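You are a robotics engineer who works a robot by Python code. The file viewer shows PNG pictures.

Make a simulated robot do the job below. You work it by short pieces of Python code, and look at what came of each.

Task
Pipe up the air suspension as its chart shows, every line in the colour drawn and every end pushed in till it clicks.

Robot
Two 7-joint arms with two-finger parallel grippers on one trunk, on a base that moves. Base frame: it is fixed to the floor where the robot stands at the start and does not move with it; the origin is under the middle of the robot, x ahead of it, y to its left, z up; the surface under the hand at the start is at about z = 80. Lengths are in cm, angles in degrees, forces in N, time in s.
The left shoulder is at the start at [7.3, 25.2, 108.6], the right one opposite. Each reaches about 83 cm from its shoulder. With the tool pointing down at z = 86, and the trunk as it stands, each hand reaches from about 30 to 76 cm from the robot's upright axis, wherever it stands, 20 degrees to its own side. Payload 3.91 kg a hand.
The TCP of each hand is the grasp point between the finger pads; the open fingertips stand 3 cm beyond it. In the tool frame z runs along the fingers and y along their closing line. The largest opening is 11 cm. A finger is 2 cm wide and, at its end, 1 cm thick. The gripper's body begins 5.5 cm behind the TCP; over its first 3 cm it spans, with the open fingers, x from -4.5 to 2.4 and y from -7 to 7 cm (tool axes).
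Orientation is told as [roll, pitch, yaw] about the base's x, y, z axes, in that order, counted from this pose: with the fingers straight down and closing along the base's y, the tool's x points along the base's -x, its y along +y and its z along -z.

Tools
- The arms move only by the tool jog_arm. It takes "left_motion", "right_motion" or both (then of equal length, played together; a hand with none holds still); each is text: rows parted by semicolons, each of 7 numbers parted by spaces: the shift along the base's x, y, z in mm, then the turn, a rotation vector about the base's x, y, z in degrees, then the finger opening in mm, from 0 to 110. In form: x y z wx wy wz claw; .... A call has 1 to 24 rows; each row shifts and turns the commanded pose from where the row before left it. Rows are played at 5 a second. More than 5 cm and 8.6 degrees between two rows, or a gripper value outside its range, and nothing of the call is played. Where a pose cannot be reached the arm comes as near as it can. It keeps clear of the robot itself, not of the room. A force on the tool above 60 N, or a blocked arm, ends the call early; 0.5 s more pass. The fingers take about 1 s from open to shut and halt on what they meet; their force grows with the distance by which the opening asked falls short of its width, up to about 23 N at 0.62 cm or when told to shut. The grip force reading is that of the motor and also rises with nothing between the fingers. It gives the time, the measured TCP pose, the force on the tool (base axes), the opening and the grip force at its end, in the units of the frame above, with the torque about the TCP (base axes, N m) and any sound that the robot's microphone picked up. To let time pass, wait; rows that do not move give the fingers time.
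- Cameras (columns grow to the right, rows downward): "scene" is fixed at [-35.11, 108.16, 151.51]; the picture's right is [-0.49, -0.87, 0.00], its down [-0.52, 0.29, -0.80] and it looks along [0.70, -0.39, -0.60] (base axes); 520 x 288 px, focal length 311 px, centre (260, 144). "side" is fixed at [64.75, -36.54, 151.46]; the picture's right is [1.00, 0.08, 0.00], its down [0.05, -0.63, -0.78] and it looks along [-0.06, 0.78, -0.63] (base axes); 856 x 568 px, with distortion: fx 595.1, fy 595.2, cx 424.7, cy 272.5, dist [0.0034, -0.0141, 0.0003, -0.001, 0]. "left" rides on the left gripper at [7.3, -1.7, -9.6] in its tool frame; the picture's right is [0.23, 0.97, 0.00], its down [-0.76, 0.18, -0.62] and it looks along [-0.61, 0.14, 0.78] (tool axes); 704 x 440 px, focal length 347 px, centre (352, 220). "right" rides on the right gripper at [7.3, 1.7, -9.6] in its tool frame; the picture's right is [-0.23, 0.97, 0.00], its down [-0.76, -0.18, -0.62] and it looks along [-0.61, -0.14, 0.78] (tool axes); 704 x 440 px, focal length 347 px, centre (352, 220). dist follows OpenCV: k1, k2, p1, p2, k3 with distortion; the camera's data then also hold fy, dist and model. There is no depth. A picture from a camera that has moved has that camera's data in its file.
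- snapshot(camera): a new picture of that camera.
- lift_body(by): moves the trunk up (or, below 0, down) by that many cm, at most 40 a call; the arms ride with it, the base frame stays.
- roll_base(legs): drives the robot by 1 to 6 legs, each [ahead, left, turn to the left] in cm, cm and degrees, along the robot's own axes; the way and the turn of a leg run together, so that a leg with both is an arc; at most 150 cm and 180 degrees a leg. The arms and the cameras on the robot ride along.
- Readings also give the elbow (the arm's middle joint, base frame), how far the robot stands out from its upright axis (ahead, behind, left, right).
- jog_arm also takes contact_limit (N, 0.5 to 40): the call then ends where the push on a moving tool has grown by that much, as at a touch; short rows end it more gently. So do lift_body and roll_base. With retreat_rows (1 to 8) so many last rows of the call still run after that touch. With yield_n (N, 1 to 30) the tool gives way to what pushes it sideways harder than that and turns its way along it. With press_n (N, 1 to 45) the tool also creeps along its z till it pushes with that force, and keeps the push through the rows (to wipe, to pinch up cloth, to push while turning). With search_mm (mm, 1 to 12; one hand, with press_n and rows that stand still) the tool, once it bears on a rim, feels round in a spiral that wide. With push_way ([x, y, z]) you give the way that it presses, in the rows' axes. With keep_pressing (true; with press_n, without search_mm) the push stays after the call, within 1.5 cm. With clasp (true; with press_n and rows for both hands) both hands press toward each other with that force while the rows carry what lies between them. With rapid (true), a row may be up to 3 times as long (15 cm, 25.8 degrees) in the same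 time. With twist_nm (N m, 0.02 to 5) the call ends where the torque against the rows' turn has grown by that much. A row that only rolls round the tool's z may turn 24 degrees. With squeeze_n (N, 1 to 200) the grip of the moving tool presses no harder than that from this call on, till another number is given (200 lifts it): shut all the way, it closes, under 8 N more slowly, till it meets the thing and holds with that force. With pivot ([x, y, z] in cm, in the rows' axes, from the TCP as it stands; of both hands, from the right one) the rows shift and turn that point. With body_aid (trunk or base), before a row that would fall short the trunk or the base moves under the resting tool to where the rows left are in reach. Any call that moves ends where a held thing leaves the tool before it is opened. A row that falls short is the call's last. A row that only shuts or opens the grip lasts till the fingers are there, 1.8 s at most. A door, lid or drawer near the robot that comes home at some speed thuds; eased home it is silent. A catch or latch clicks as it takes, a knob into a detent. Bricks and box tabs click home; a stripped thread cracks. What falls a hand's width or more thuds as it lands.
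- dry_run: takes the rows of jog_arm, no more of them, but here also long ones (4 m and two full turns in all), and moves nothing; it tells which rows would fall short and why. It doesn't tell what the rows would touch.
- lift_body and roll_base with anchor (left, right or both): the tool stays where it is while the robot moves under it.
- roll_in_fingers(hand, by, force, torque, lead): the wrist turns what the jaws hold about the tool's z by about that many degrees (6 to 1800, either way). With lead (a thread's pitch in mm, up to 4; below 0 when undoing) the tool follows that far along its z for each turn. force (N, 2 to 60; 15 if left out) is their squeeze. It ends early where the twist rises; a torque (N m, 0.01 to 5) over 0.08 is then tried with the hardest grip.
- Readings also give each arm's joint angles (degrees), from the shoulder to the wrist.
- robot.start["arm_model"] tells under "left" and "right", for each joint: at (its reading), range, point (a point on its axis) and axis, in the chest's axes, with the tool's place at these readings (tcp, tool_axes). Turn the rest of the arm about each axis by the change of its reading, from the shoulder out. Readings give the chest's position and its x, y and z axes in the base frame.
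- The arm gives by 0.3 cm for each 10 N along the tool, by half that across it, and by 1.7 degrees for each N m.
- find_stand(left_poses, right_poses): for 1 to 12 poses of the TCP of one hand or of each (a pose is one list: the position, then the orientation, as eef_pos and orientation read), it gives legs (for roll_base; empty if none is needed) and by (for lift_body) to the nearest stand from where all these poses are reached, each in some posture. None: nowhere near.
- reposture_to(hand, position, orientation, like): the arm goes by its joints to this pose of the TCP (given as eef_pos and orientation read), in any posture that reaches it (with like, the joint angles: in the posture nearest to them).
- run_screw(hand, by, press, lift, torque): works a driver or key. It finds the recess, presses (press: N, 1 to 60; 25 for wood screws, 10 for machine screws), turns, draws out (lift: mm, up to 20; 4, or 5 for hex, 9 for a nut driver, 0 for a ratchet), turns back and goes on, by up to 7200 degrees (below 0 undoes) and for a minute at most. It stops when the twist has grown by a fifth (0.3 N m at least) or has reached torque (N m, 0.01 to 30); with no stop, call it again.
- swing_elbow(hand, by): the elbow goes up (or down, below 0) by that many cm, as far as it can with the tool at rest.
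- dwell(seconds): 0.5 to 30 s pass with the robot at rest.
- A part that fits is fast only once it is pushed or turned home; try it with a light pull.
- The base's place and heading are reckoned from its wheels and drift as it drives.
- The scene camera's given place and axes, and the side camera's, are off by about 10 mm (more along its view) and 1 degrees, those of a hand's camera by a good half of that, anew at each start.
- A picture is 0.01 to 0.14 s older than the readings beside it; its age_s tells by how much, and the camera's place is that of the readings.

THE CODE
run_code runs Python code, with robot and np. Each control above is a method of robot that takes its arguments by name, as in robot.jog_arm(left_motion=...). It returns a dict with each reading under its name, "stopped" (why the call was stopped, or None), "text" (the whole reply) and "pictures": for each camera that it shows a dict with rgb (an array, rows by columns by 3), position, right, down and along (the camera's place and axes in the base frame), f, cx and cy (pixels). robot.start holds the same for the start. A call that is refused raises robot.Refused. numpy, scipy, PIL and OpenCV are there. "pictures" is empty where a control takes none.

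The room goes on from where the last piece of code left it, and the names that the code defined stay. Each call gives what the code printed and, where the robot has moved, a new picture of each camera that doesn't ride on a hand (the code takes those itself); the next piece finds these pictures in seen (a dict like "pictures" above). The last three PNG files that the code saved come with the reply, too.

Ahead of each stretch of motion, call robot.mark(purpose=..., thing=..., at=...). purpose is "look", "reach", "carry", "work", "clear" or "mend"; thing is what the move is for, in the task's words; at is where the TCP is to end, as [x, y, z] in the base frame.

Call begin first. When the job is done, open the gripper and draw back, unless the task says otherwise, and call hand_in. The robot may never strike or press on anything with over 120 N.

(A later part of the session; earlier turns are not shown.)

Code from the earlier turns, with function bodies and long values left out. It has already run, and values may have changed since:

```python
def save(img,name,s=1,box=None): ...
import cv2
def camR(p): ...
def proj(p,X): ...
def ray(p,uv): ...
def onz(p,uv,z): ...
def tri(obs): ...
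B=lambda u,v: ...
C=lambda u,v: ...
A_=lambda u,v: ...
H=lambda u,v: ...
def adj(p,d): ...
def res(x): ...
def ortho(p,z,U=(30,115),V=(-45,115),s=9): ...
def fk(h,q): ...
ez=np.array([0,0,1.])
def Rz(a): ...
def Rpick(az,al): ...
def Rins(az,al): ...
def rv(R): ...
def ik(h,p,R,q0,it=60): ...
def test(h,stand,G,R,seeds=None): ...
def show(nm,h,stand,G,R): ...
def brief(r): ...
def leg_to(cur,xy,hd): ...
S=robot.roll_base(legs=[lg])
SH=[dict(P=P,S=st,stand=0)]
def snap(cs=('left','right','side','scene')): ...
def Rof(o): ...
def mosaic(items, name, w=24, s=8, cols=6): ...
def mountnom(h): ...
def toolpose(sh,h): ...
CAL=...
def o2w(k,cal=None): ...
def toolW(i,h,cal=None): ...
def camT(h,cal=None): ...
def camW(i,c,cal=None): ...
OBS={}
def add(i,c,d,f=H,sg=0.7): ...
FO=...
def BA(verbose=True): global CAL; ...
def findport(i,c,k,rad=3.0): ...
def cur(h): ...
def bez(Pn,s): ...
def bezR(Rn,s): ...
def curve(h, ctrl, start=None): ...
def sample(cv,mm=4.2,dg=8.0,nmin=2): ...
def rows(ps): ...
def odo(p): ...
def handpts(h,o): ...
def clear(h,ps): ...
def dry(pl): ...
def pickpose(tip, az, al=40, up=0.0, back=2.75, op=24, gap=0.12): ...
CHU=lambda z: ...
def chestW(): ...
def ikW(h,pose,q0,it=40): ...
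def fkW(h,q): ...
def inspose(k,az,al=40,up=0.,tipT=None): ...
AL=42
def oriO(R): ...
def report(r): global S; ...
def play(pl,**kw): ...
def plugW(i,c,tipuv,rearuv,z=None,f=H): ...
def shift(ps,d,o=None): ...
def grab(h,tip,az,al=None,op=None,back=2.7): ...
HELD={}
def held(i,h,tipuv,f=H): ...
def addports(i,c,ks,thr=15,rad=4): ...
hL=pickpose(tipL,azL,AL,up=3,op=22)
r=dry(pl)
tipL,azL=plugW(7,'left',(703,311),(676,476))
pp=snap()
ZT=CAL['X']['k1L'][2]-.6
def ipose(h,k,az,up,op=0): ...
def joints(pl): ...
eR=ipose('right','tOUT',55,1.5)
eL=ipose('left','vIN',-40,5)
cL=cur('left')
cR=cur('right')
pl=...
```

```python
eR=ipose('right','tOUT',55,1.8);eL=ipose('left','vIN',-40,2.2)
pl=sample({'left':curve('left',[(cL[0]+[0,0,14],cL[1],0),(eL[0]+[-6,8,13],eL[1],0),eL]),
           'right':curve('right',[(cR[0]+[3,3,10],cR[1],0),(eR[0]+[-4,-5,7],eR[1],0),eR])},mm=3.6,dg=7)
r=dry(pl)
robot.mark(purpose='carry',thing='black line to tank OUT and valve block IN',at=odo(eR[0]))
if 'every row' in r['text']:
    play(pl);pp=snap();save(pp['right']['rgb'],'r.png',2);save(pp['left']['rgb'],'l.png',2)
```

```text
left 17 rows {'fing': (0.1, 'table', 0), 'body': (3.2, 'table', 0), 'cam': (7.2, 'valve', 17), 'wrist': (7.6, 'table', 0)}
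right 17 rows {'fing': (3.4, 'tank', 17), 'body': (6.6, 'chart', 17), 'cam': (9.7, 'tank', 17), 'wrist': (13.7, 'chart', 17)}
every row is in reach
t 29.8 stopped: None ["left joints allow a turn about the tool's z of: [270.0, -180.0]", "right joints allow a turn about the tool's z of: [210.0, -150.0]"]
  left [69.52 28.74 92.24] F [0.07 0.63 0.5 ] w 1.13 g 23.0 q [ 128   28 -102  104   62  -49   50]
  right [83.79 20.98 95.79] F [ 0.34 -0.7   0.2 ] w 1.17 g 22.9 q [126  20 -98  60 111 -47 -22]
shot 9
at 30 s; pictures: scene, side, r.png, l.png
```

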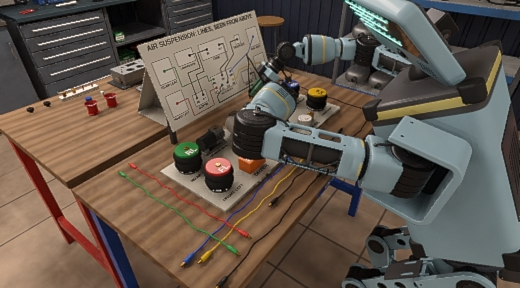

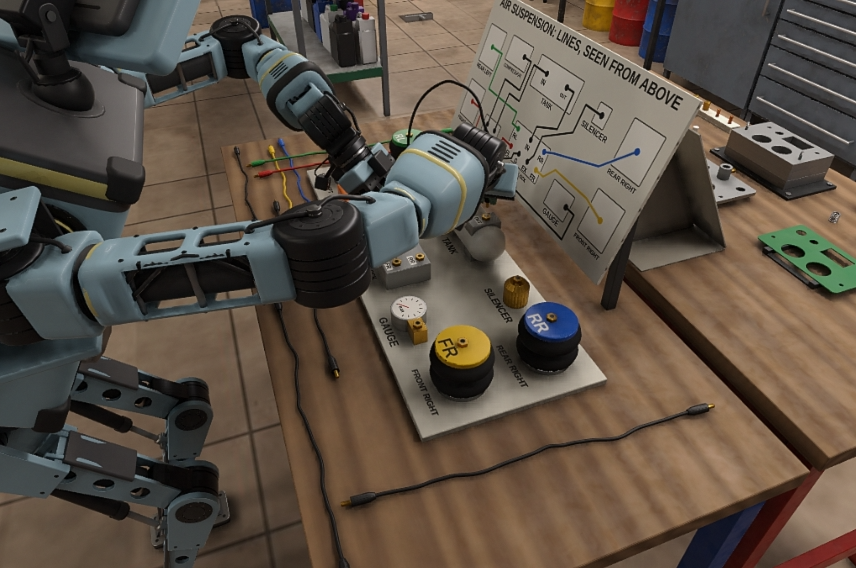

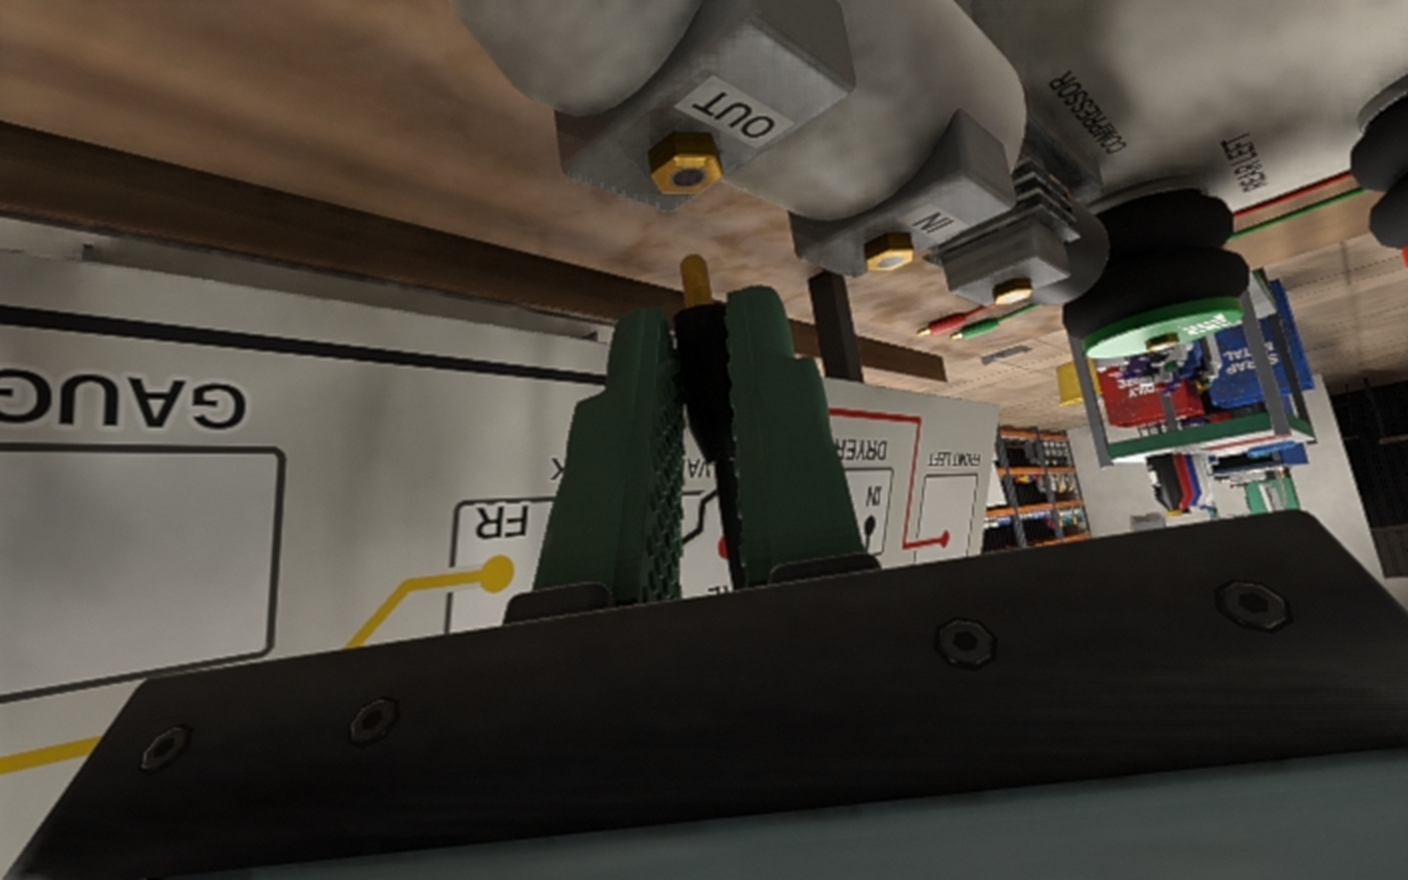

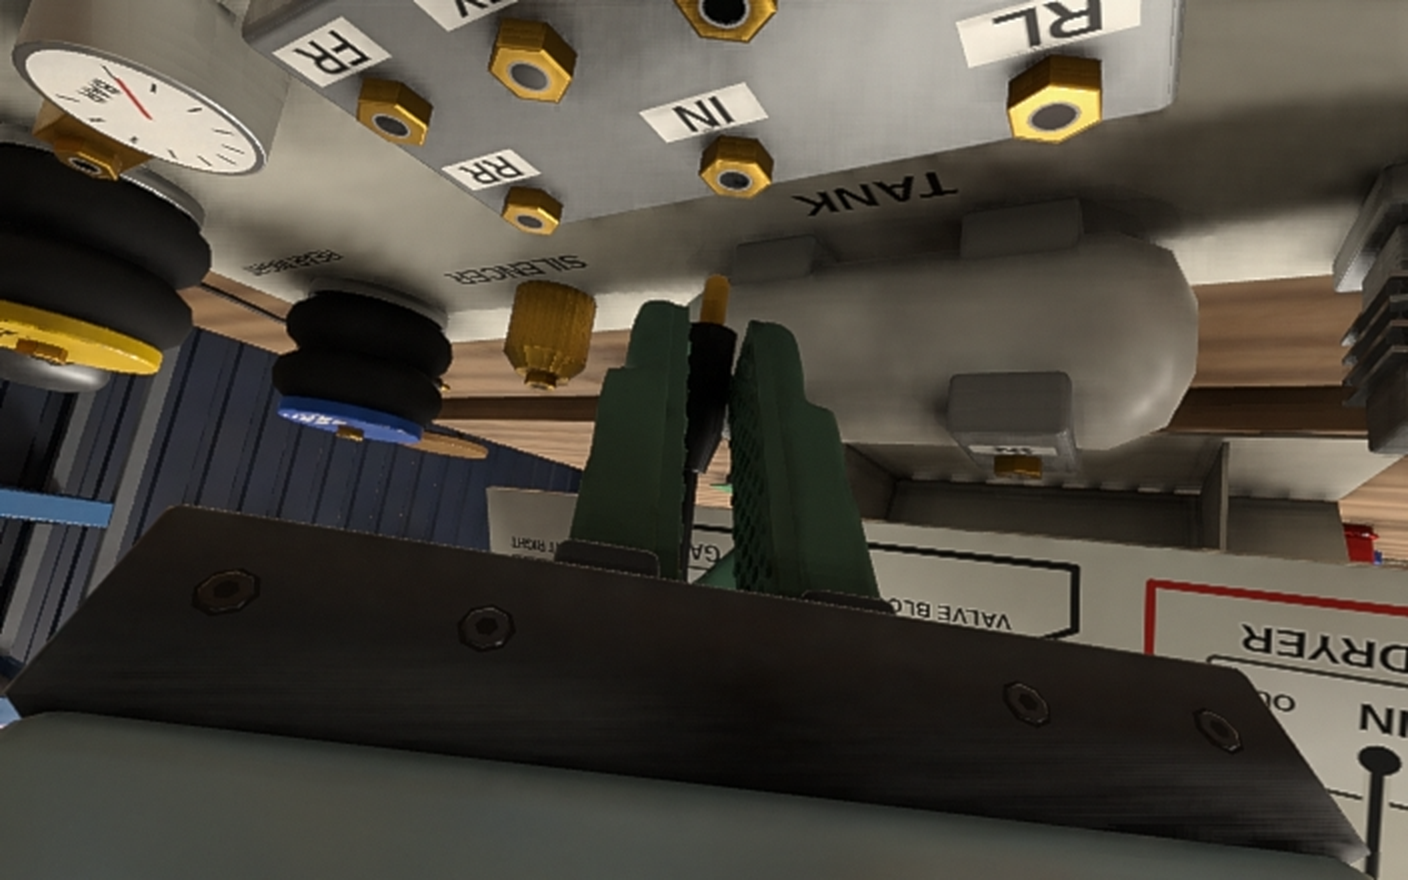

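```python
add(9,'right',dict(tOUT=(687,176),tIN=(889,258),comp=(1013,297)),sg=.6)
add(9,'left',dict(vIN=(736,179),vRL=(1053,115),vRR=(531,220),vFR=(390,124),vEX=(528,75),vG=(722,7),gauge=(86,165)),sg=.6)
BA()
def offs(i,h,k):
    p,R=toolW(i,h);tip=p+R@HELD[h]['tip'];q=camW(i,h);X_=CAL['X'][k]
    seen_=onz(q,OBS[(i,h)][k][0],X_[2]) if k in OBS.get((i,h),{}) else X_
    print(h,k,'port',X_,'seen',seen_,'tip',tip,'delta',seen_-tip,'axis',R@HELD[h]['d']);return seen_-tip
ZT=CAL['X']['k1L'][2]-.6;print(ZT)
held(4,'right',(693,254));held(8,'left',(718,275))
dR=offs(9,'right','tOUT');dL=offs(9,'left','vIN')
it=[]
for h,k in[('right','tOUT'),('left','vIN')]:
    it.append((k,SH[9]['P'][h]['rgb'],OBS[(9,h)][k][0],[OBS[(9,h)][k][0]]))
    for i in[HELD[h]['i'],9]:it.append((h,SH[i]['P'][h]['rgb'],HELD[h]['uv']+[0,12],[HELD[h]['uv']]))
mosaic(it,'a.png',w=48,s=8,cols=3)
```

```text
rms 0.53 fg [0.98 2.99 0.1 ]
left [ 0.25 -0.13 -0.55  0.32  0.7   0.21] [0.04 0.02 0.05 0.07 0.12 0.08]
right [ 0.05 -0.2  -0.09 -0.43 -0.27 -0.62] [0.04 0.03 0.05 0.08 0.11 0.07]
stand 0 [ 0. -0.  0. -0.] [0. 0. 0. 0.]
stand 1 [ 0.17  0.85 -0.05  0.12] [0.07 0.06 0.04 0.1 ]
out: []
80.07287493118736
held right [1.25 0.03 4.58] [ 0.67 -0.    0.74]
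held left [ 1.1  -0.07  4.58] [0.67 0.01 0.74]
right tOUT port [85.07 22.88 89.7 ] seen [85.09 22.9  89.7 ] tip [85.08 22.69 91.63] delta [ 0.01  0.21 -1.93] axis [ 0.01 -0.01 -1.  ]
left vIN port [71.25 27.36 85.75] seen [71.26 27.38 85.75] tip [71.3  27.26 88.11] delta [-0.04  0.12 -2.36] axis [ 0.01  0.01 -1.  ]
at 30 s; pictures: a.png
```

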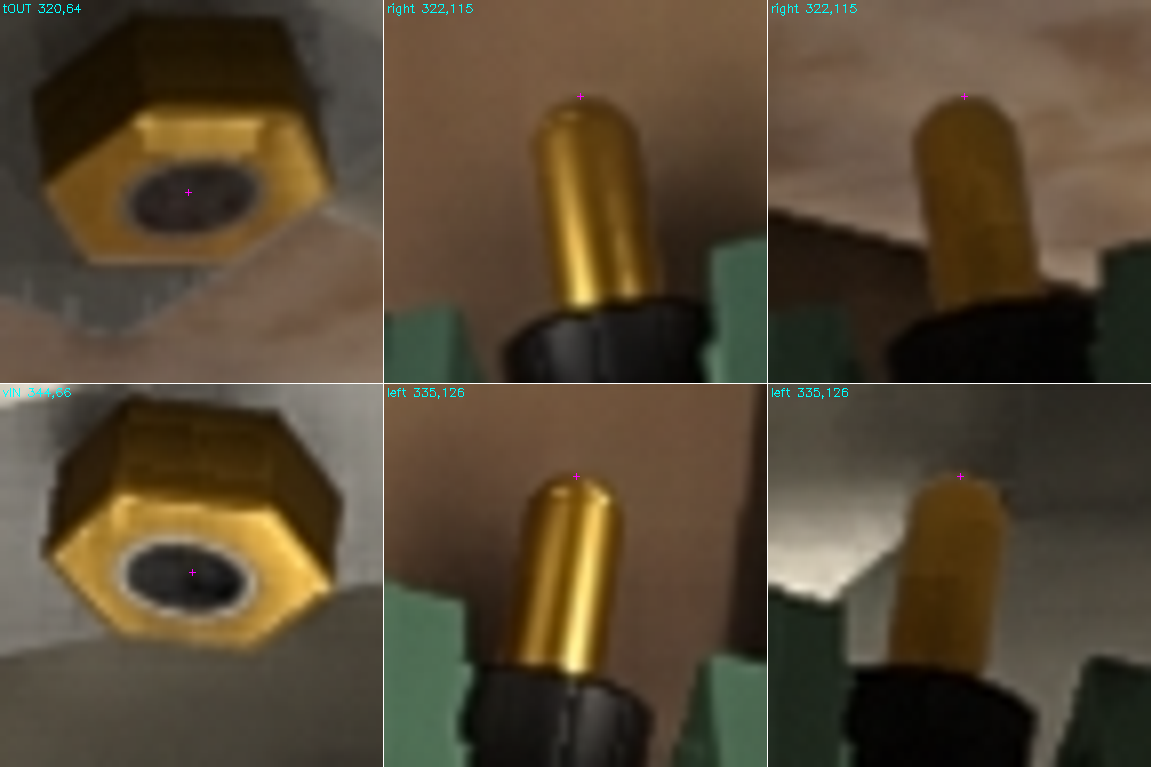

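```python
addports(9,'right',['tOUT','tIN'],rad=2);addports(9,'left',['vIN','vRL','vRR','vFR','vEX'],rad=2);BA(False)
ZT=CAL['X']['k1L'][2]-.6
held(4,'right',(693,254));held(8,'left',(718,275))
dR=offs(9,'right','tOUT');dL=offs(9,'left','vIN')
def tipnow(h):
    p,R,_=cur(h);return p+R@HELD[h]['tip']
def depth(h,k): 
    d=tipnow(h)-CAL['X'][k];print('  tip - port',k,d);return d
def align(hd,above=.35):
    pl={}
    for h,d in hd.items():
        c=cur(h);e=shift(c,d+[0,0,above],0);pl[h]=[c,shift(c,[d[0]*.8,d[1]*.8,(d[2]+above)*.6],0),e]
    return play(pl)
def press(h,k,n=18,s=4):
    r=robot.jog_arm(**{h+'_motion':'0 0 0 0 0 0 0; 0 0 0 0 0 0 0'},press_n=n,search_mm=s,push_way=[0,0,-1]);report(r);depth(h,k);return r
robot.mark(purpose='work',thing='push the black line into tank OUT',at=odo(cur('right')[0]+dR-[0,0,1.3]))
align({'right':dR,'left':dL+[0,0,.3]})
depth('right','tOUT');depth('left','vIN')
r=press('right','tOUT');print(r['text'])
pp=snap();save(pp['right']['rgb'],'r.png',2)
```

```text
9 right tOUT score 51 off [0.9 0.9]
9 right tIN score 43 off [-0.2  1.5]
9 left vIN score 85 off [0. 1.]
9 left vRL score 101 off [0.2 1.6]
9 left vRR score 76 off [-0.2  0.9]
9 left vFR score 66 off [0.8 1. ]
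9 left vEX score 82 off [0.  0.9]
held right [1.26 0.03 4.57] [ 0.67 -0.    0.74]
held left [ 1.1  -0.07  4.57] [0.67 0.01 0.74]
right tOUT port [85.   22.86 89.77] seen [85.   22.86 89.77] tip [85.06 22.68 91.62] delta [-0.06  0.18 -1.85] axis [ 0.01 -0.01 -1.  ]
left vIN port [71.24 27.36 85.78] seen [71.24 27.36 85.78] tip [71.29 27.26 88.1 ] delta [-0.04  0.1  -2.32] axis [ 0.01  0.01 -1.  ]
t 30.9 stopped: None ["left joints allow a turn about the tool's z of: [280.0, -190.0]", "right joints allow a turn about the tool's z of: [210.0, -150.0]"]
  left [69.59 28.87 90.39] F [ 0.69 -0.42 -0.2 ] w 1.13 g 23.0 q [ 126   28 -103  104   59  -48   51]
  right [83.85 21.15 94.35] F [-0.54  0.02 -0.4 ] w 1.17 g 22.8 q [125  20 -98  60 110 -46 -22]
  tip - port tOUT [0.07 0.02 0.34]
  tip - port vIN [0.02 0.02 0.48]
t 42.5 stopped: stopped in row 2 (right hand): it sank and bears again, or is held from two sides; the commanded pose is now the measured one ["right joints allow a turn about the tool's z of: [210.0, -150.0]", 'the right tool went since the first touch: [0.12, 0.12, -0.61]', 'heard: snap', 'stopped in row 2 (right hand): it sank and bears again, or is held from two sides; the commanded pose is now the measured one']
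  left [69.38 28.69 90.53] F [ 0.01  0.98 -0.3 ] w 1.13 g 22.8 q [ 126   28 -103  104   59  -48   52]
  right [83.84 21.25 92.6 ] F [-2.71  0.57  0.2 ] w 1.16 g 23.0 q [121  20 -95  59 108 -46 -22]
  tip - port tOUT [ 0.01  0.2  -1.39]
time: 42.5
left_eef_pos: [51.37, 54.1, 90.58]
left_orientation: [0.4, -42.0, -16.3]
left_wrist_force: [-0.4, 0.9, -0.3]
left_mean force: [-0.05, 0.06, -0.15]
left_wrist_torque: [0.0, 0.03, 0.04]
left_gripper_width: 1.13
left_grasp_force: 22.8
left_joint angles: [125.6, 27.6, -102.6, 104.4, 59.2, -48.0, 51.5]
left_elbow: [18.44, 79.45, 110.5]
right_eef_pos: [67.61, 53.31, 92.65]
right_orientation: [1.4, -42.3, 77.7]
right_wrist_force: [-2.7, -0.6, 0.2]
right_mean force: [-1.1, -1.12, 6.89]
right_wrist_torque: [0.03, 0.08, 0.05]
right_gripper_width: 1.16
right_grasp_force: 23.0
right_joint angles: [121.1, 20.0, -94.7, 59.2, 108.2, -46.1, -21.8]
right_elbow: [48.98, 14.86, 108.3]
right joints allow a turn about the tool's z of: [210.0, -150.0]
the right tool went since the first touch: [0.12, 0.12, -0.61]
trunk travel left (down, up): [-35.0, 16.4]
robot x, y, heading: [-1.03, 29.62, 24.3]
stands out: [76.0, 30.7, 44.6, 40.8]
chest position: [4.09, 31.7, 109.63]
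chest axes: [[0.7849, 0.3502, -0.5112], [-0.4075, 0.9132, -0.0001], [0.4668, 0.2084, 0.8595]]
heard: snap
stopped in row 2 (right hand): it sank and bears again, or is held from two sides; the commanded pose is now the measured one
shot 10
at 43 s; pictures: scene, side, r.png
```

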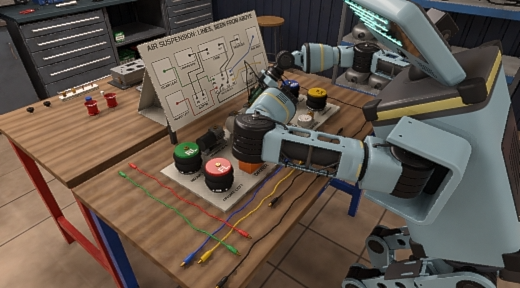

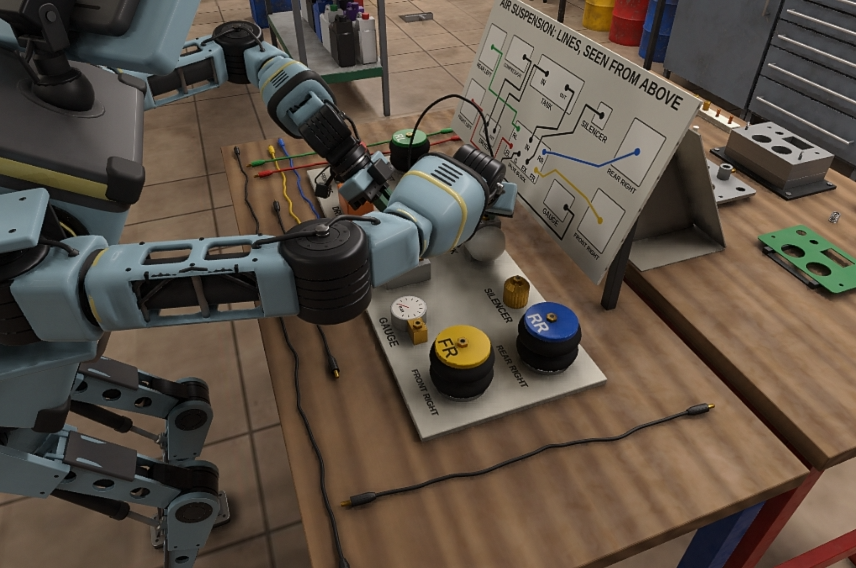

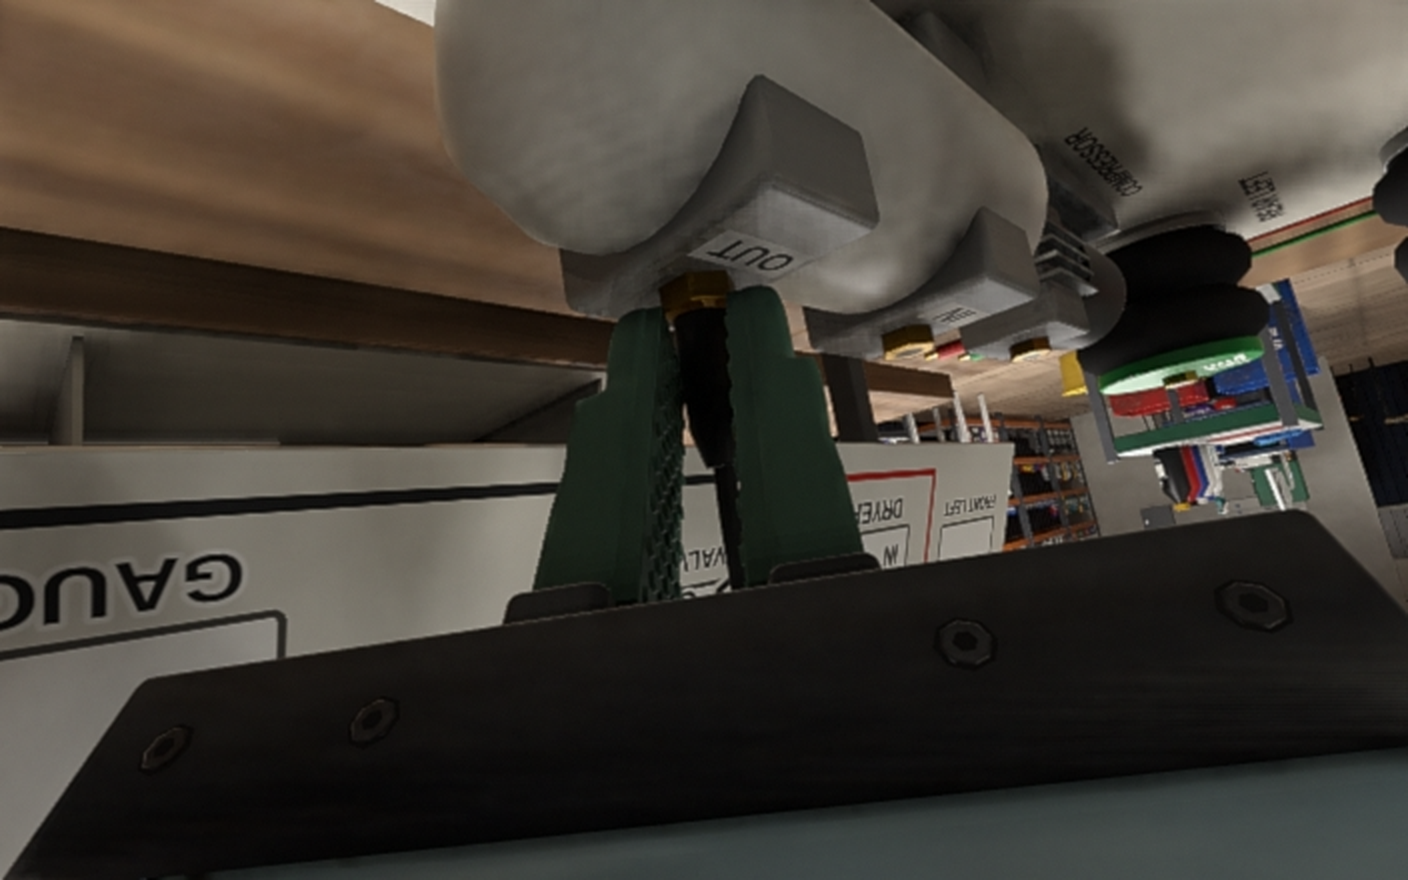

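```python
def press(h,k,n=18,nr=9):
    r=robot.jog_arm(**{h+'_motion':'; '.join(['0 0 0 0 0 0 0']*nr)},press_n=n,push_way=[0,0,-1]);report(r);depth(h,k);print('  mean F',r.get(h+'_mean force'));return r
robot.mark(purpose='work',thing='push the black line into valve block IN',at=odo(cur('left')[0]-[0,0,1.9]))
r=press('left','vIN')
pp=snap();save(pp['left']['rgb'],'l.png',2)
```

```text
t 44.5 stopped: None ["left joints allow a turn about the tool's z of: [280.0, -190.0]"]
  left [69.3  28.83 88.84] F [-2.31  3.14 15.2 ] w 1.19 g 22.6 q [ 123   28 -103  104   54  -47   53]
  right [83.83 21.25 92.61] F [-1.24 -0.31 -2.2 ] w 1.16 g 23.0 q [121  20 -95  59 108 -46 -22]
  tip - port vIN [-0.19 -0.06 -1.03]
  mean F [-1.6, 1.24, 8.75]
shot 11
at 45 s; pictures: scene, side, l.png
```

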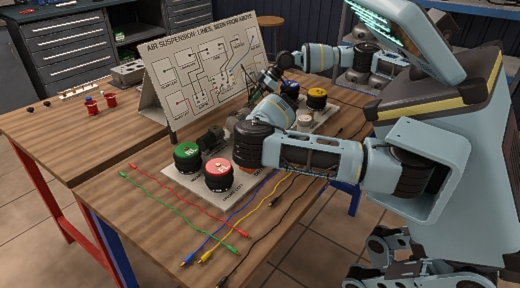

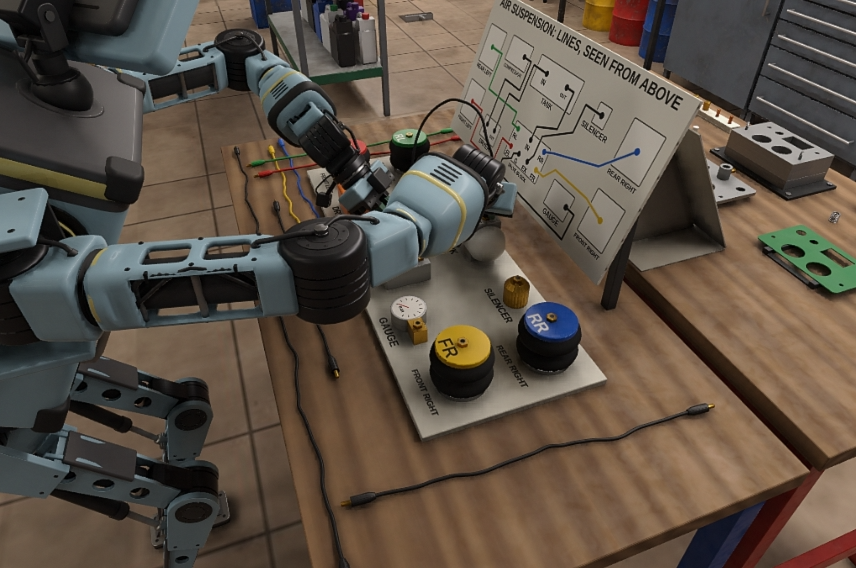

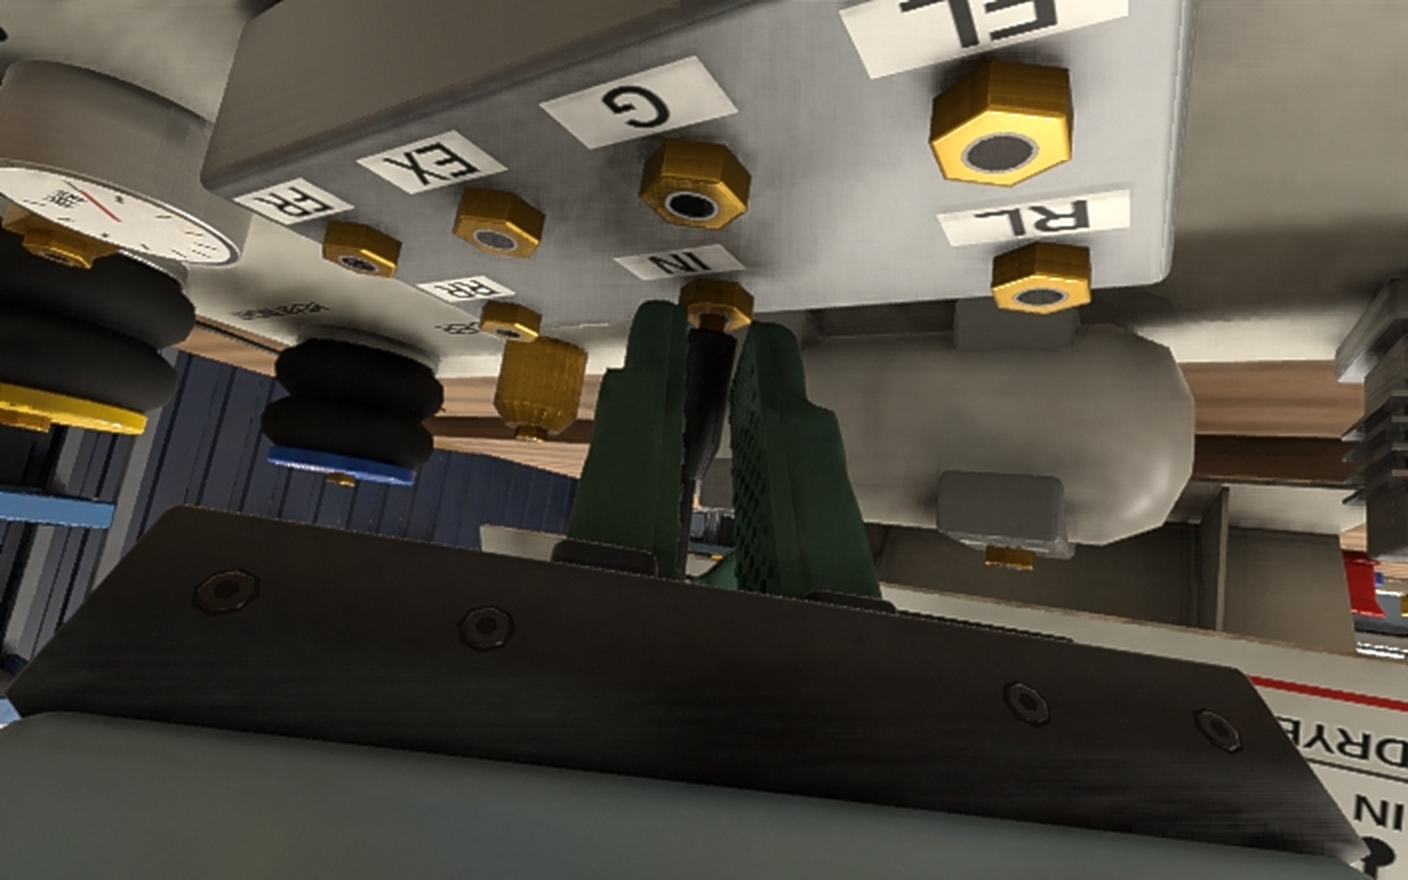

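```python
r=press('left','vIN',n=22,nr=8);print(r['left_wrist_torque'],r['left_orientation'])
pp=snap();save(pp['left']['rgb'],'l.png',2)
```

```text
t 46.3 stopped: None ["left joints allow a turn about the tool's z of: [280.0, -190.0]", 'heard: snap']
  left [69.44 28.85 88.37] F [-2.21  4.08 20.5 ] w 1.18 g 23.2 q [ 122   28 -103  104   53  -47   54]
  right [83.82 21.26 92.61] F [-1.28 -1.61 -4.7 ] w 1.16 g 23.4 q [121  20 -95  59 108 -46 -22]
  tip - port vIN [-0.04 -0.04 -1.49]
  mean F [-3.19, 2.09, 18.27]
[-0.08, -0.35, 0.03] [0.9, -43.4, -16.6]
shot 12
at 46 s; pictures: scene, side, l.png
```

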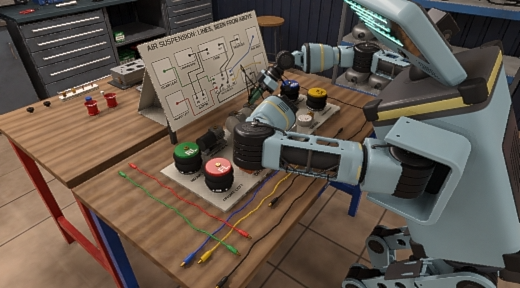

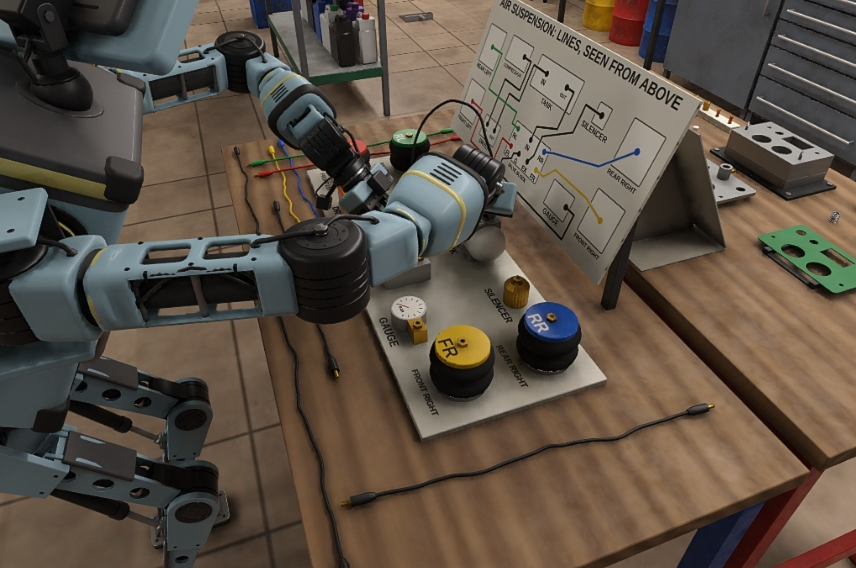

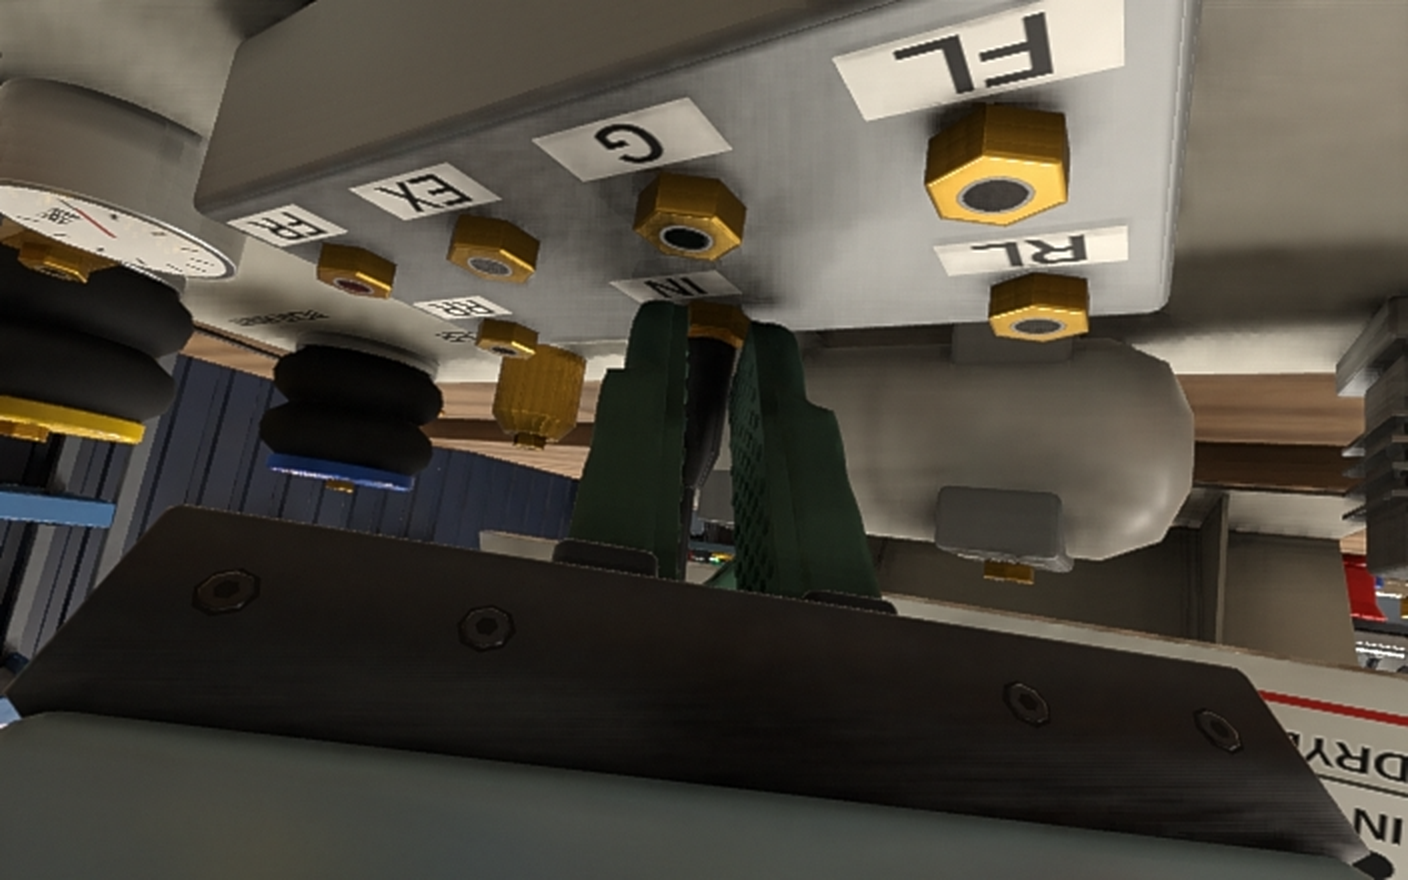

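```python
def pull(hs,mm=1.5):
    r=robot.jog_arm(**{h+'_motion':f'0 0 {m} 0 0 0 0; 0 0 0 0 0 0 0; 0 0 0 0 0 0 0' for h,m in hs.items()});report(r)
    print('  mean F',[r.get(h+'_mean force') for h in hs]);return r
robot.mark(purpose='work',thing='light pull on both ends of the black line',at=odo(cur('left')[0]+[0,0,.15]))
pull({'left':1.5,'right':0.5});depth('left','vIN');depth('right','tOUT')
ARCH={}
def archpts(a,b,L=46.5,n=30):
    p0,p1=CAL['X'][a]+[0,0,3.3],CAL['X'][b]+[0,0,3.3]
    for hh in np.arange(5,40,.25):
        c=np.array([bez([p0,p0+hh*ez,p1+hh*ez,p1],s) for s in np.linspace(0,1,n)])
        if np.linalg.norm(np.diff(c,axis=0),axis=1).sum()>L:break
    return np.vstack([CAL['X'][a]+[0,0,1.5],c,CAL['X'][b]+[0,0,1.5]])
def dbox(q,lo,hi):
    d=np.maximum(np.array(lo)-q,q-np.array(hi));return np.linalg.norm(np.maximum(d,0),axis=1)+np.minimum(d.max(1),0)
def dcap(q,a,b,r):
    a=np.array(a,float);b=np.array(b,float);t=np.clip((q-a)@(b-a)/max((b-a)@(b-a),1e-9),0,1);return np.linalg.norm(q-a-t[:,None]*(b-a),axis=1)-r
def archclear(pl,skip=()):
    for h,ps in pl.items():
        q=np.array(S[h+'_joint angles']);out={};mm=99;ee=0;q2=0;t,M=mountnom(h)
        for j,ps_ in enumerate(ps):
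            p,R,o=ps_;q,e,m,pts=ikW(h,ps_,q,10);mm=min(mm,m);ee=max(ee,e);q2=max(q2,q[1]);y=max(o,12)/20+1.6
            for nm,W in ARCH.items():
                L=(W-p)@R
                ds={'body':dbox(L,[-4.5,-7,-8.5],[2.4,7,-5.5]),'cam':dcap(L,t-M[:,2]*1.2,t-M[:,2]*1.2,3.),'wrist':np.minimum(dcap(L,[0,0,-11],[0,0,-14],4.5),dcap(L,[0,0,-19],[0,0,-19],7.)),'fore':dcap(W,pts[5],pts[3],6.5)}
                if nm not in skip: ds['fing']=dbox(L,[-1,-y,-5.5],[1,y,3])
                k=min(ds,key=lambda k:ds[k].min());v_=(round(float(ds[k].min()),1),k,j)
                if nm not in out or v_<out[nm]:out[nm]=v_
        print(h,'q',np.round(q).astype(int),'margin',round(mm),'q2max',round(q2),'err',round(ee,1),{k:v for k,v in out.items() if v[0]<6})
ARCH['A1']=archpts('tOUT','vIN')
def overlay(i,c,name,s=2,extra=()):
    q=camW(i,c);im=cv2.resize(q['rgb'],None,fx=s,fy=s,interpolation=cv2.INTER_CUBIC)
    for W in list(ARCH.values())+list(extra):
        for p in proj(q,W)*s:cv2.circle(im,tuple(p.astype(int)),2,(255,0,255),-1)
    save(im,name)
overlay(12,'side','a.png')
def backoff(h,d=6,up=2,op=26):
    p,R,_=cur(h);f=R[:,2].copy();f[2]=0;f/=np.linalg.norm(f);return p-d*f+up*ez,R,op
def leave(ctrl,**kw):
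    # open in place (one row), then flow along the curves
    pl=sample({h:curve(h,c,start=shift(cur(h),[0,0,0],26)) for h,c in ctrl.items()},**kw)
    return {h:[cur(h)]+ps for h,ps in pl.items()}
hR=pickpose(CAL['X']['k1R'],-90,AL,up=3,op=22);pkL=pickpose(CAL['X']['k1L'],90,AL)
sbL=(pkL[0]+[0,3,9],Rpick(90,62),24)
pl=leave({'right':[backoff('right',14,4),(hR[0]+[6,-2,16],Rpick(-90,70),24),hR],'left':[backoff('left',14,5),(sbL[0]+[2,0,5],sbL[1],24),sbL]})
dry(pl);archclear(pl,skip=['A1'])
```

```text
t 47.0 stopped: None ["left joints allow a turn about the tool's z of: [280.0, -190.0]", "right joints allow a turn about the tool's z of: [210.0, -150.0]"]
  left [69.44 28.85 88.37] F [-2.25  2.78 20.2 ] w 1.18 g 23.1 q [ 122   28 -103  104   53  -47   54]
  right [83.82 21.26 92.61] F [-1.37 -0.59 -4.3 ] w 1.16 g 23.1 q [121  20 -95  59 108 -46 -22]
  mean F [[-3.39, 1.88, 20.13], [-1.63, -0.95, -4.0]]
  tip - port vIN [-0.04 -0.05 -1.49]
  tip - port tOUT [ 0.    0.2  -1.38]
right 16 rows {'fing': (0.1, 'tank', 1), 'body': (4.9, 'gauge', 16), 'cam': (7.8, 'FR', 3), 'wrist': (10.6, 'table', 16)}
left 16 rows {'fing': (-0.1, 'valve', 1), 'body': (5.1, 'valve', 1), 'cam': (4.4, 'valve', 1), 'wrist': (8.6, 'dryer', 1)}
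every row is in reach
right q [ 134   18 -123  117   93 -107    4] margin 7 q2max 41 err 0.0 {'A1': (2.4, 'body', 0)}
left q [ 137   50 -108  132   89 -107  -11] margin 7 q2max 51 err 0.0 {'A1': (3.2, 'body', 0)}
at 47 s; pictures: scene, side, a.png
```

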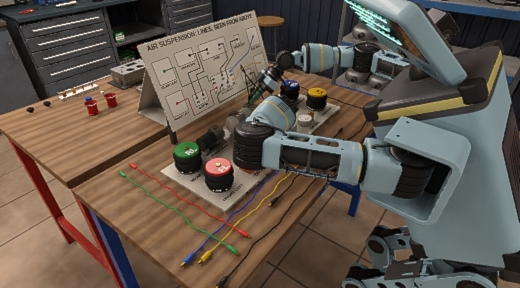

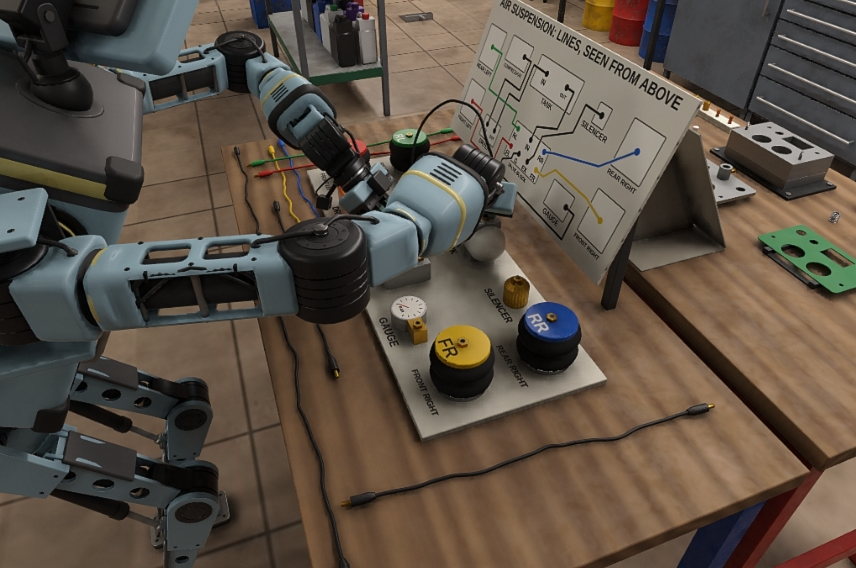

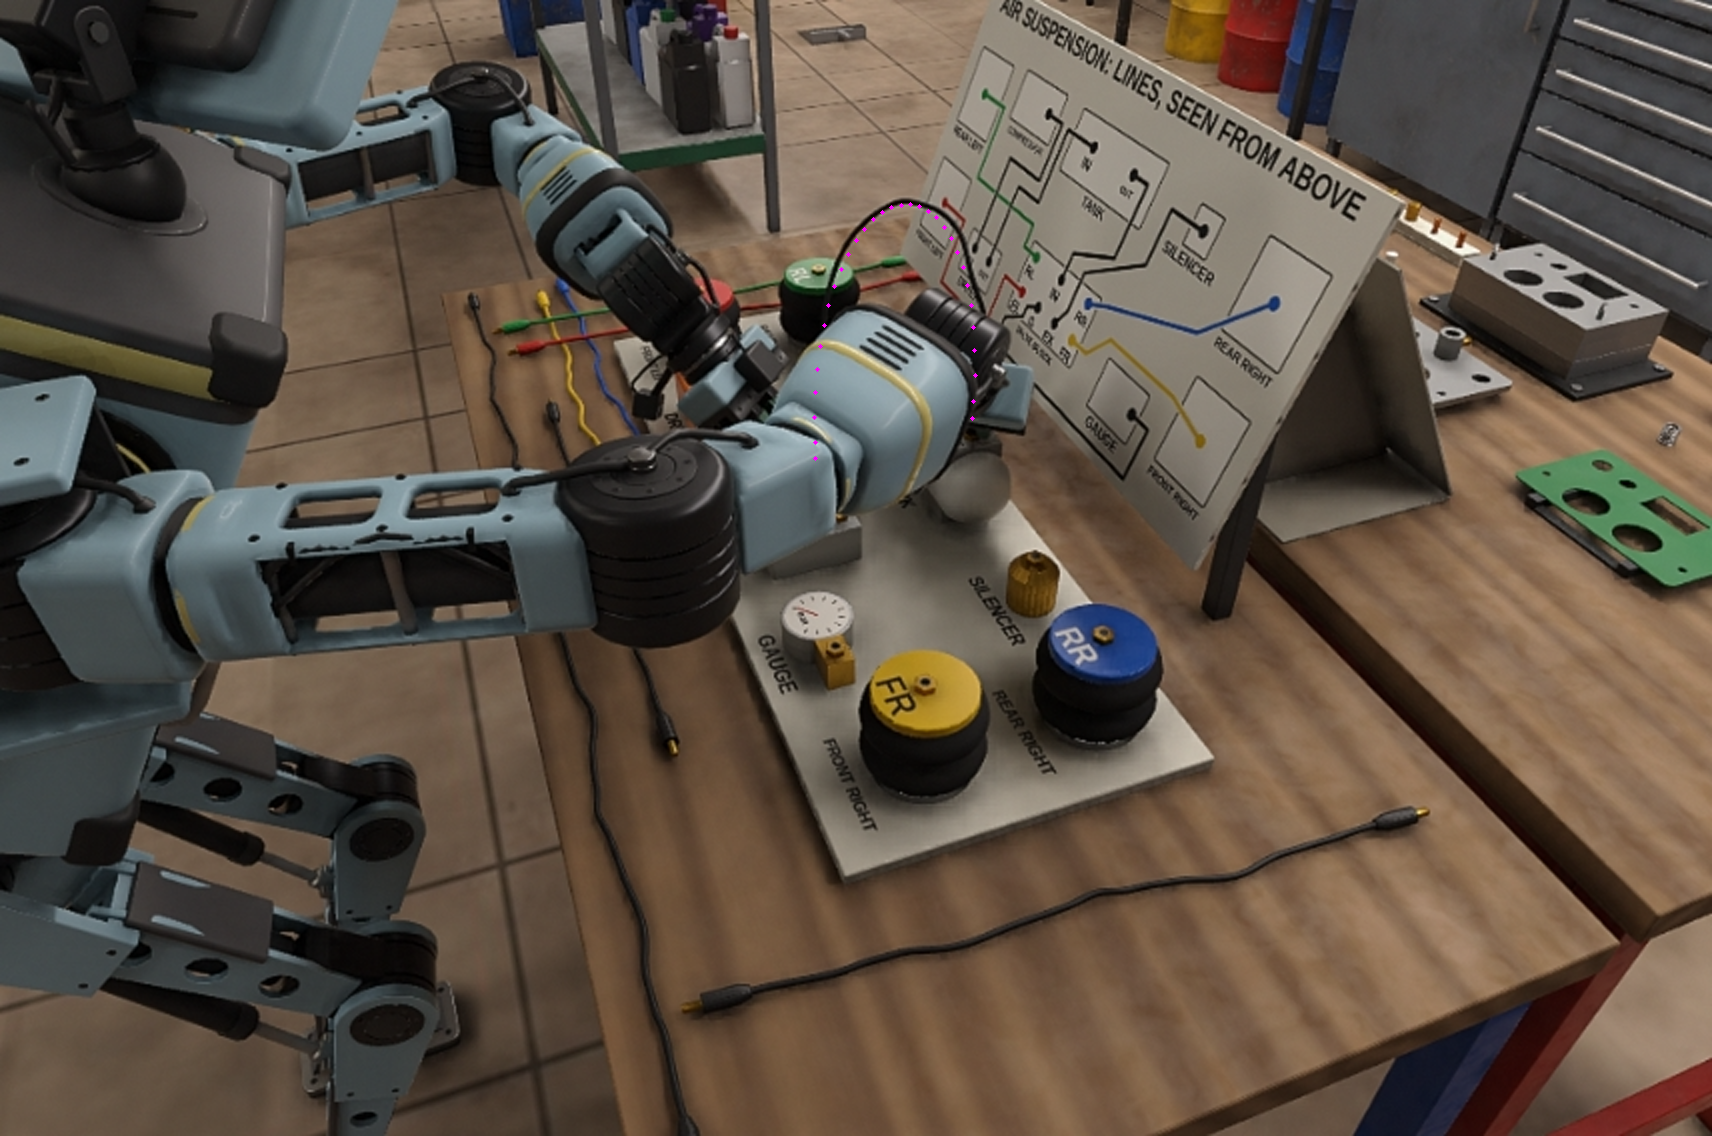

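```python
r=robot.jog_arm(left_motion='0 0 2 0 0 0 0; 0 0 2 0 0 0 0; 0 0 0 0 0 0 0; 0 0 0 0 0 0 0');report(r);print(r['left_mean force']);depth('left','vIN')
```

```text
t 47.9 stopped: None ["left joints allow a turn about the tool's z of: [280.0, -190.0]"]
  left [69.45 28.85 88.38] F [-1.32  1.92 12.5 ] w 1.18 g 22.3 q [ 122   28 -103  104   54  -47   53]
  right [83.83 21.25 92.61] F [-2.6   0.08 -4.5 ] w 1.16 g 22.9 q [121  20 -95  59 108 -46 -22]
[-2.06, 1.04, 12.97]
  tip - port vIN [-0.04 -0.03 -1.49]
at 48 s; pictures: scene, side
```

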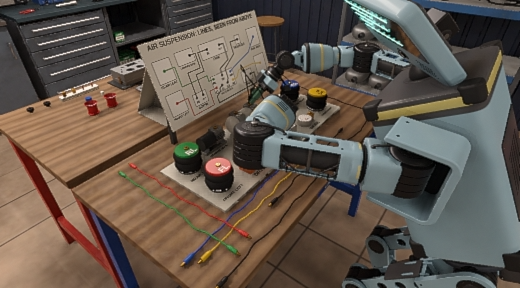

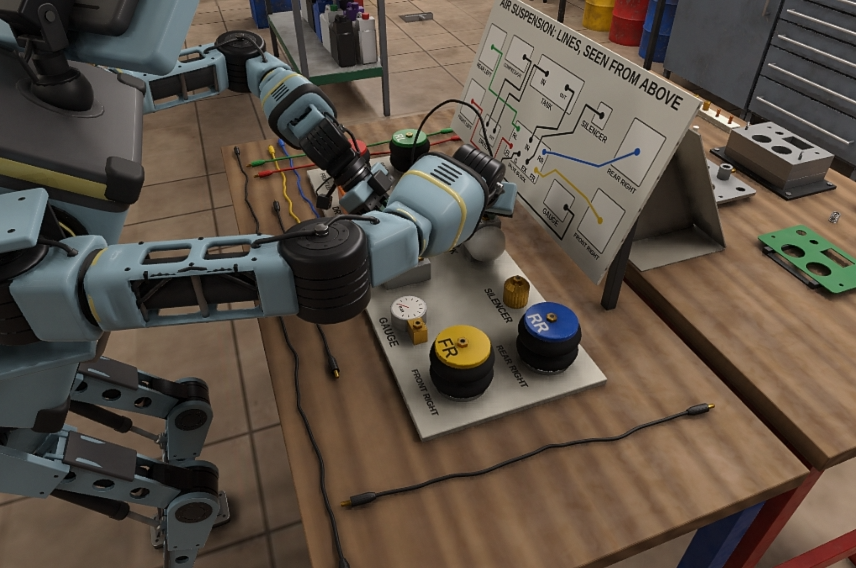

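```python
r=robot.jog_arm(left_motion='0 0 4 0 0 0 0; 0 0 4 0 0 0 0; 0 0 0 0 0 0 0; 0 0 0 0 0 0 0');report(r);print(r['left_mean force']);depth('left','vIN')
```

```text
t 48.8 stopped: None ["left joints allow a turn about the tool's z of: [280.0, -190.0]"]
  left [69.48 28.83 88.42] F [ 0.25  0.55 -0.6 ] w 1.15 g 22.5 q [ 122   27 -103  104   56  -47   52]
  right [83.84 21.25 92.61] F [-3.94  0.03 -3.  ] w 1.16 g 22.8 q [121  20 -95  59 108 -46 -22]
[0.05, 0.72, -0.5]
  tip - port vIN [-0.08 -0.01 -1.49]
at 49 s; pictures: scene, side
```

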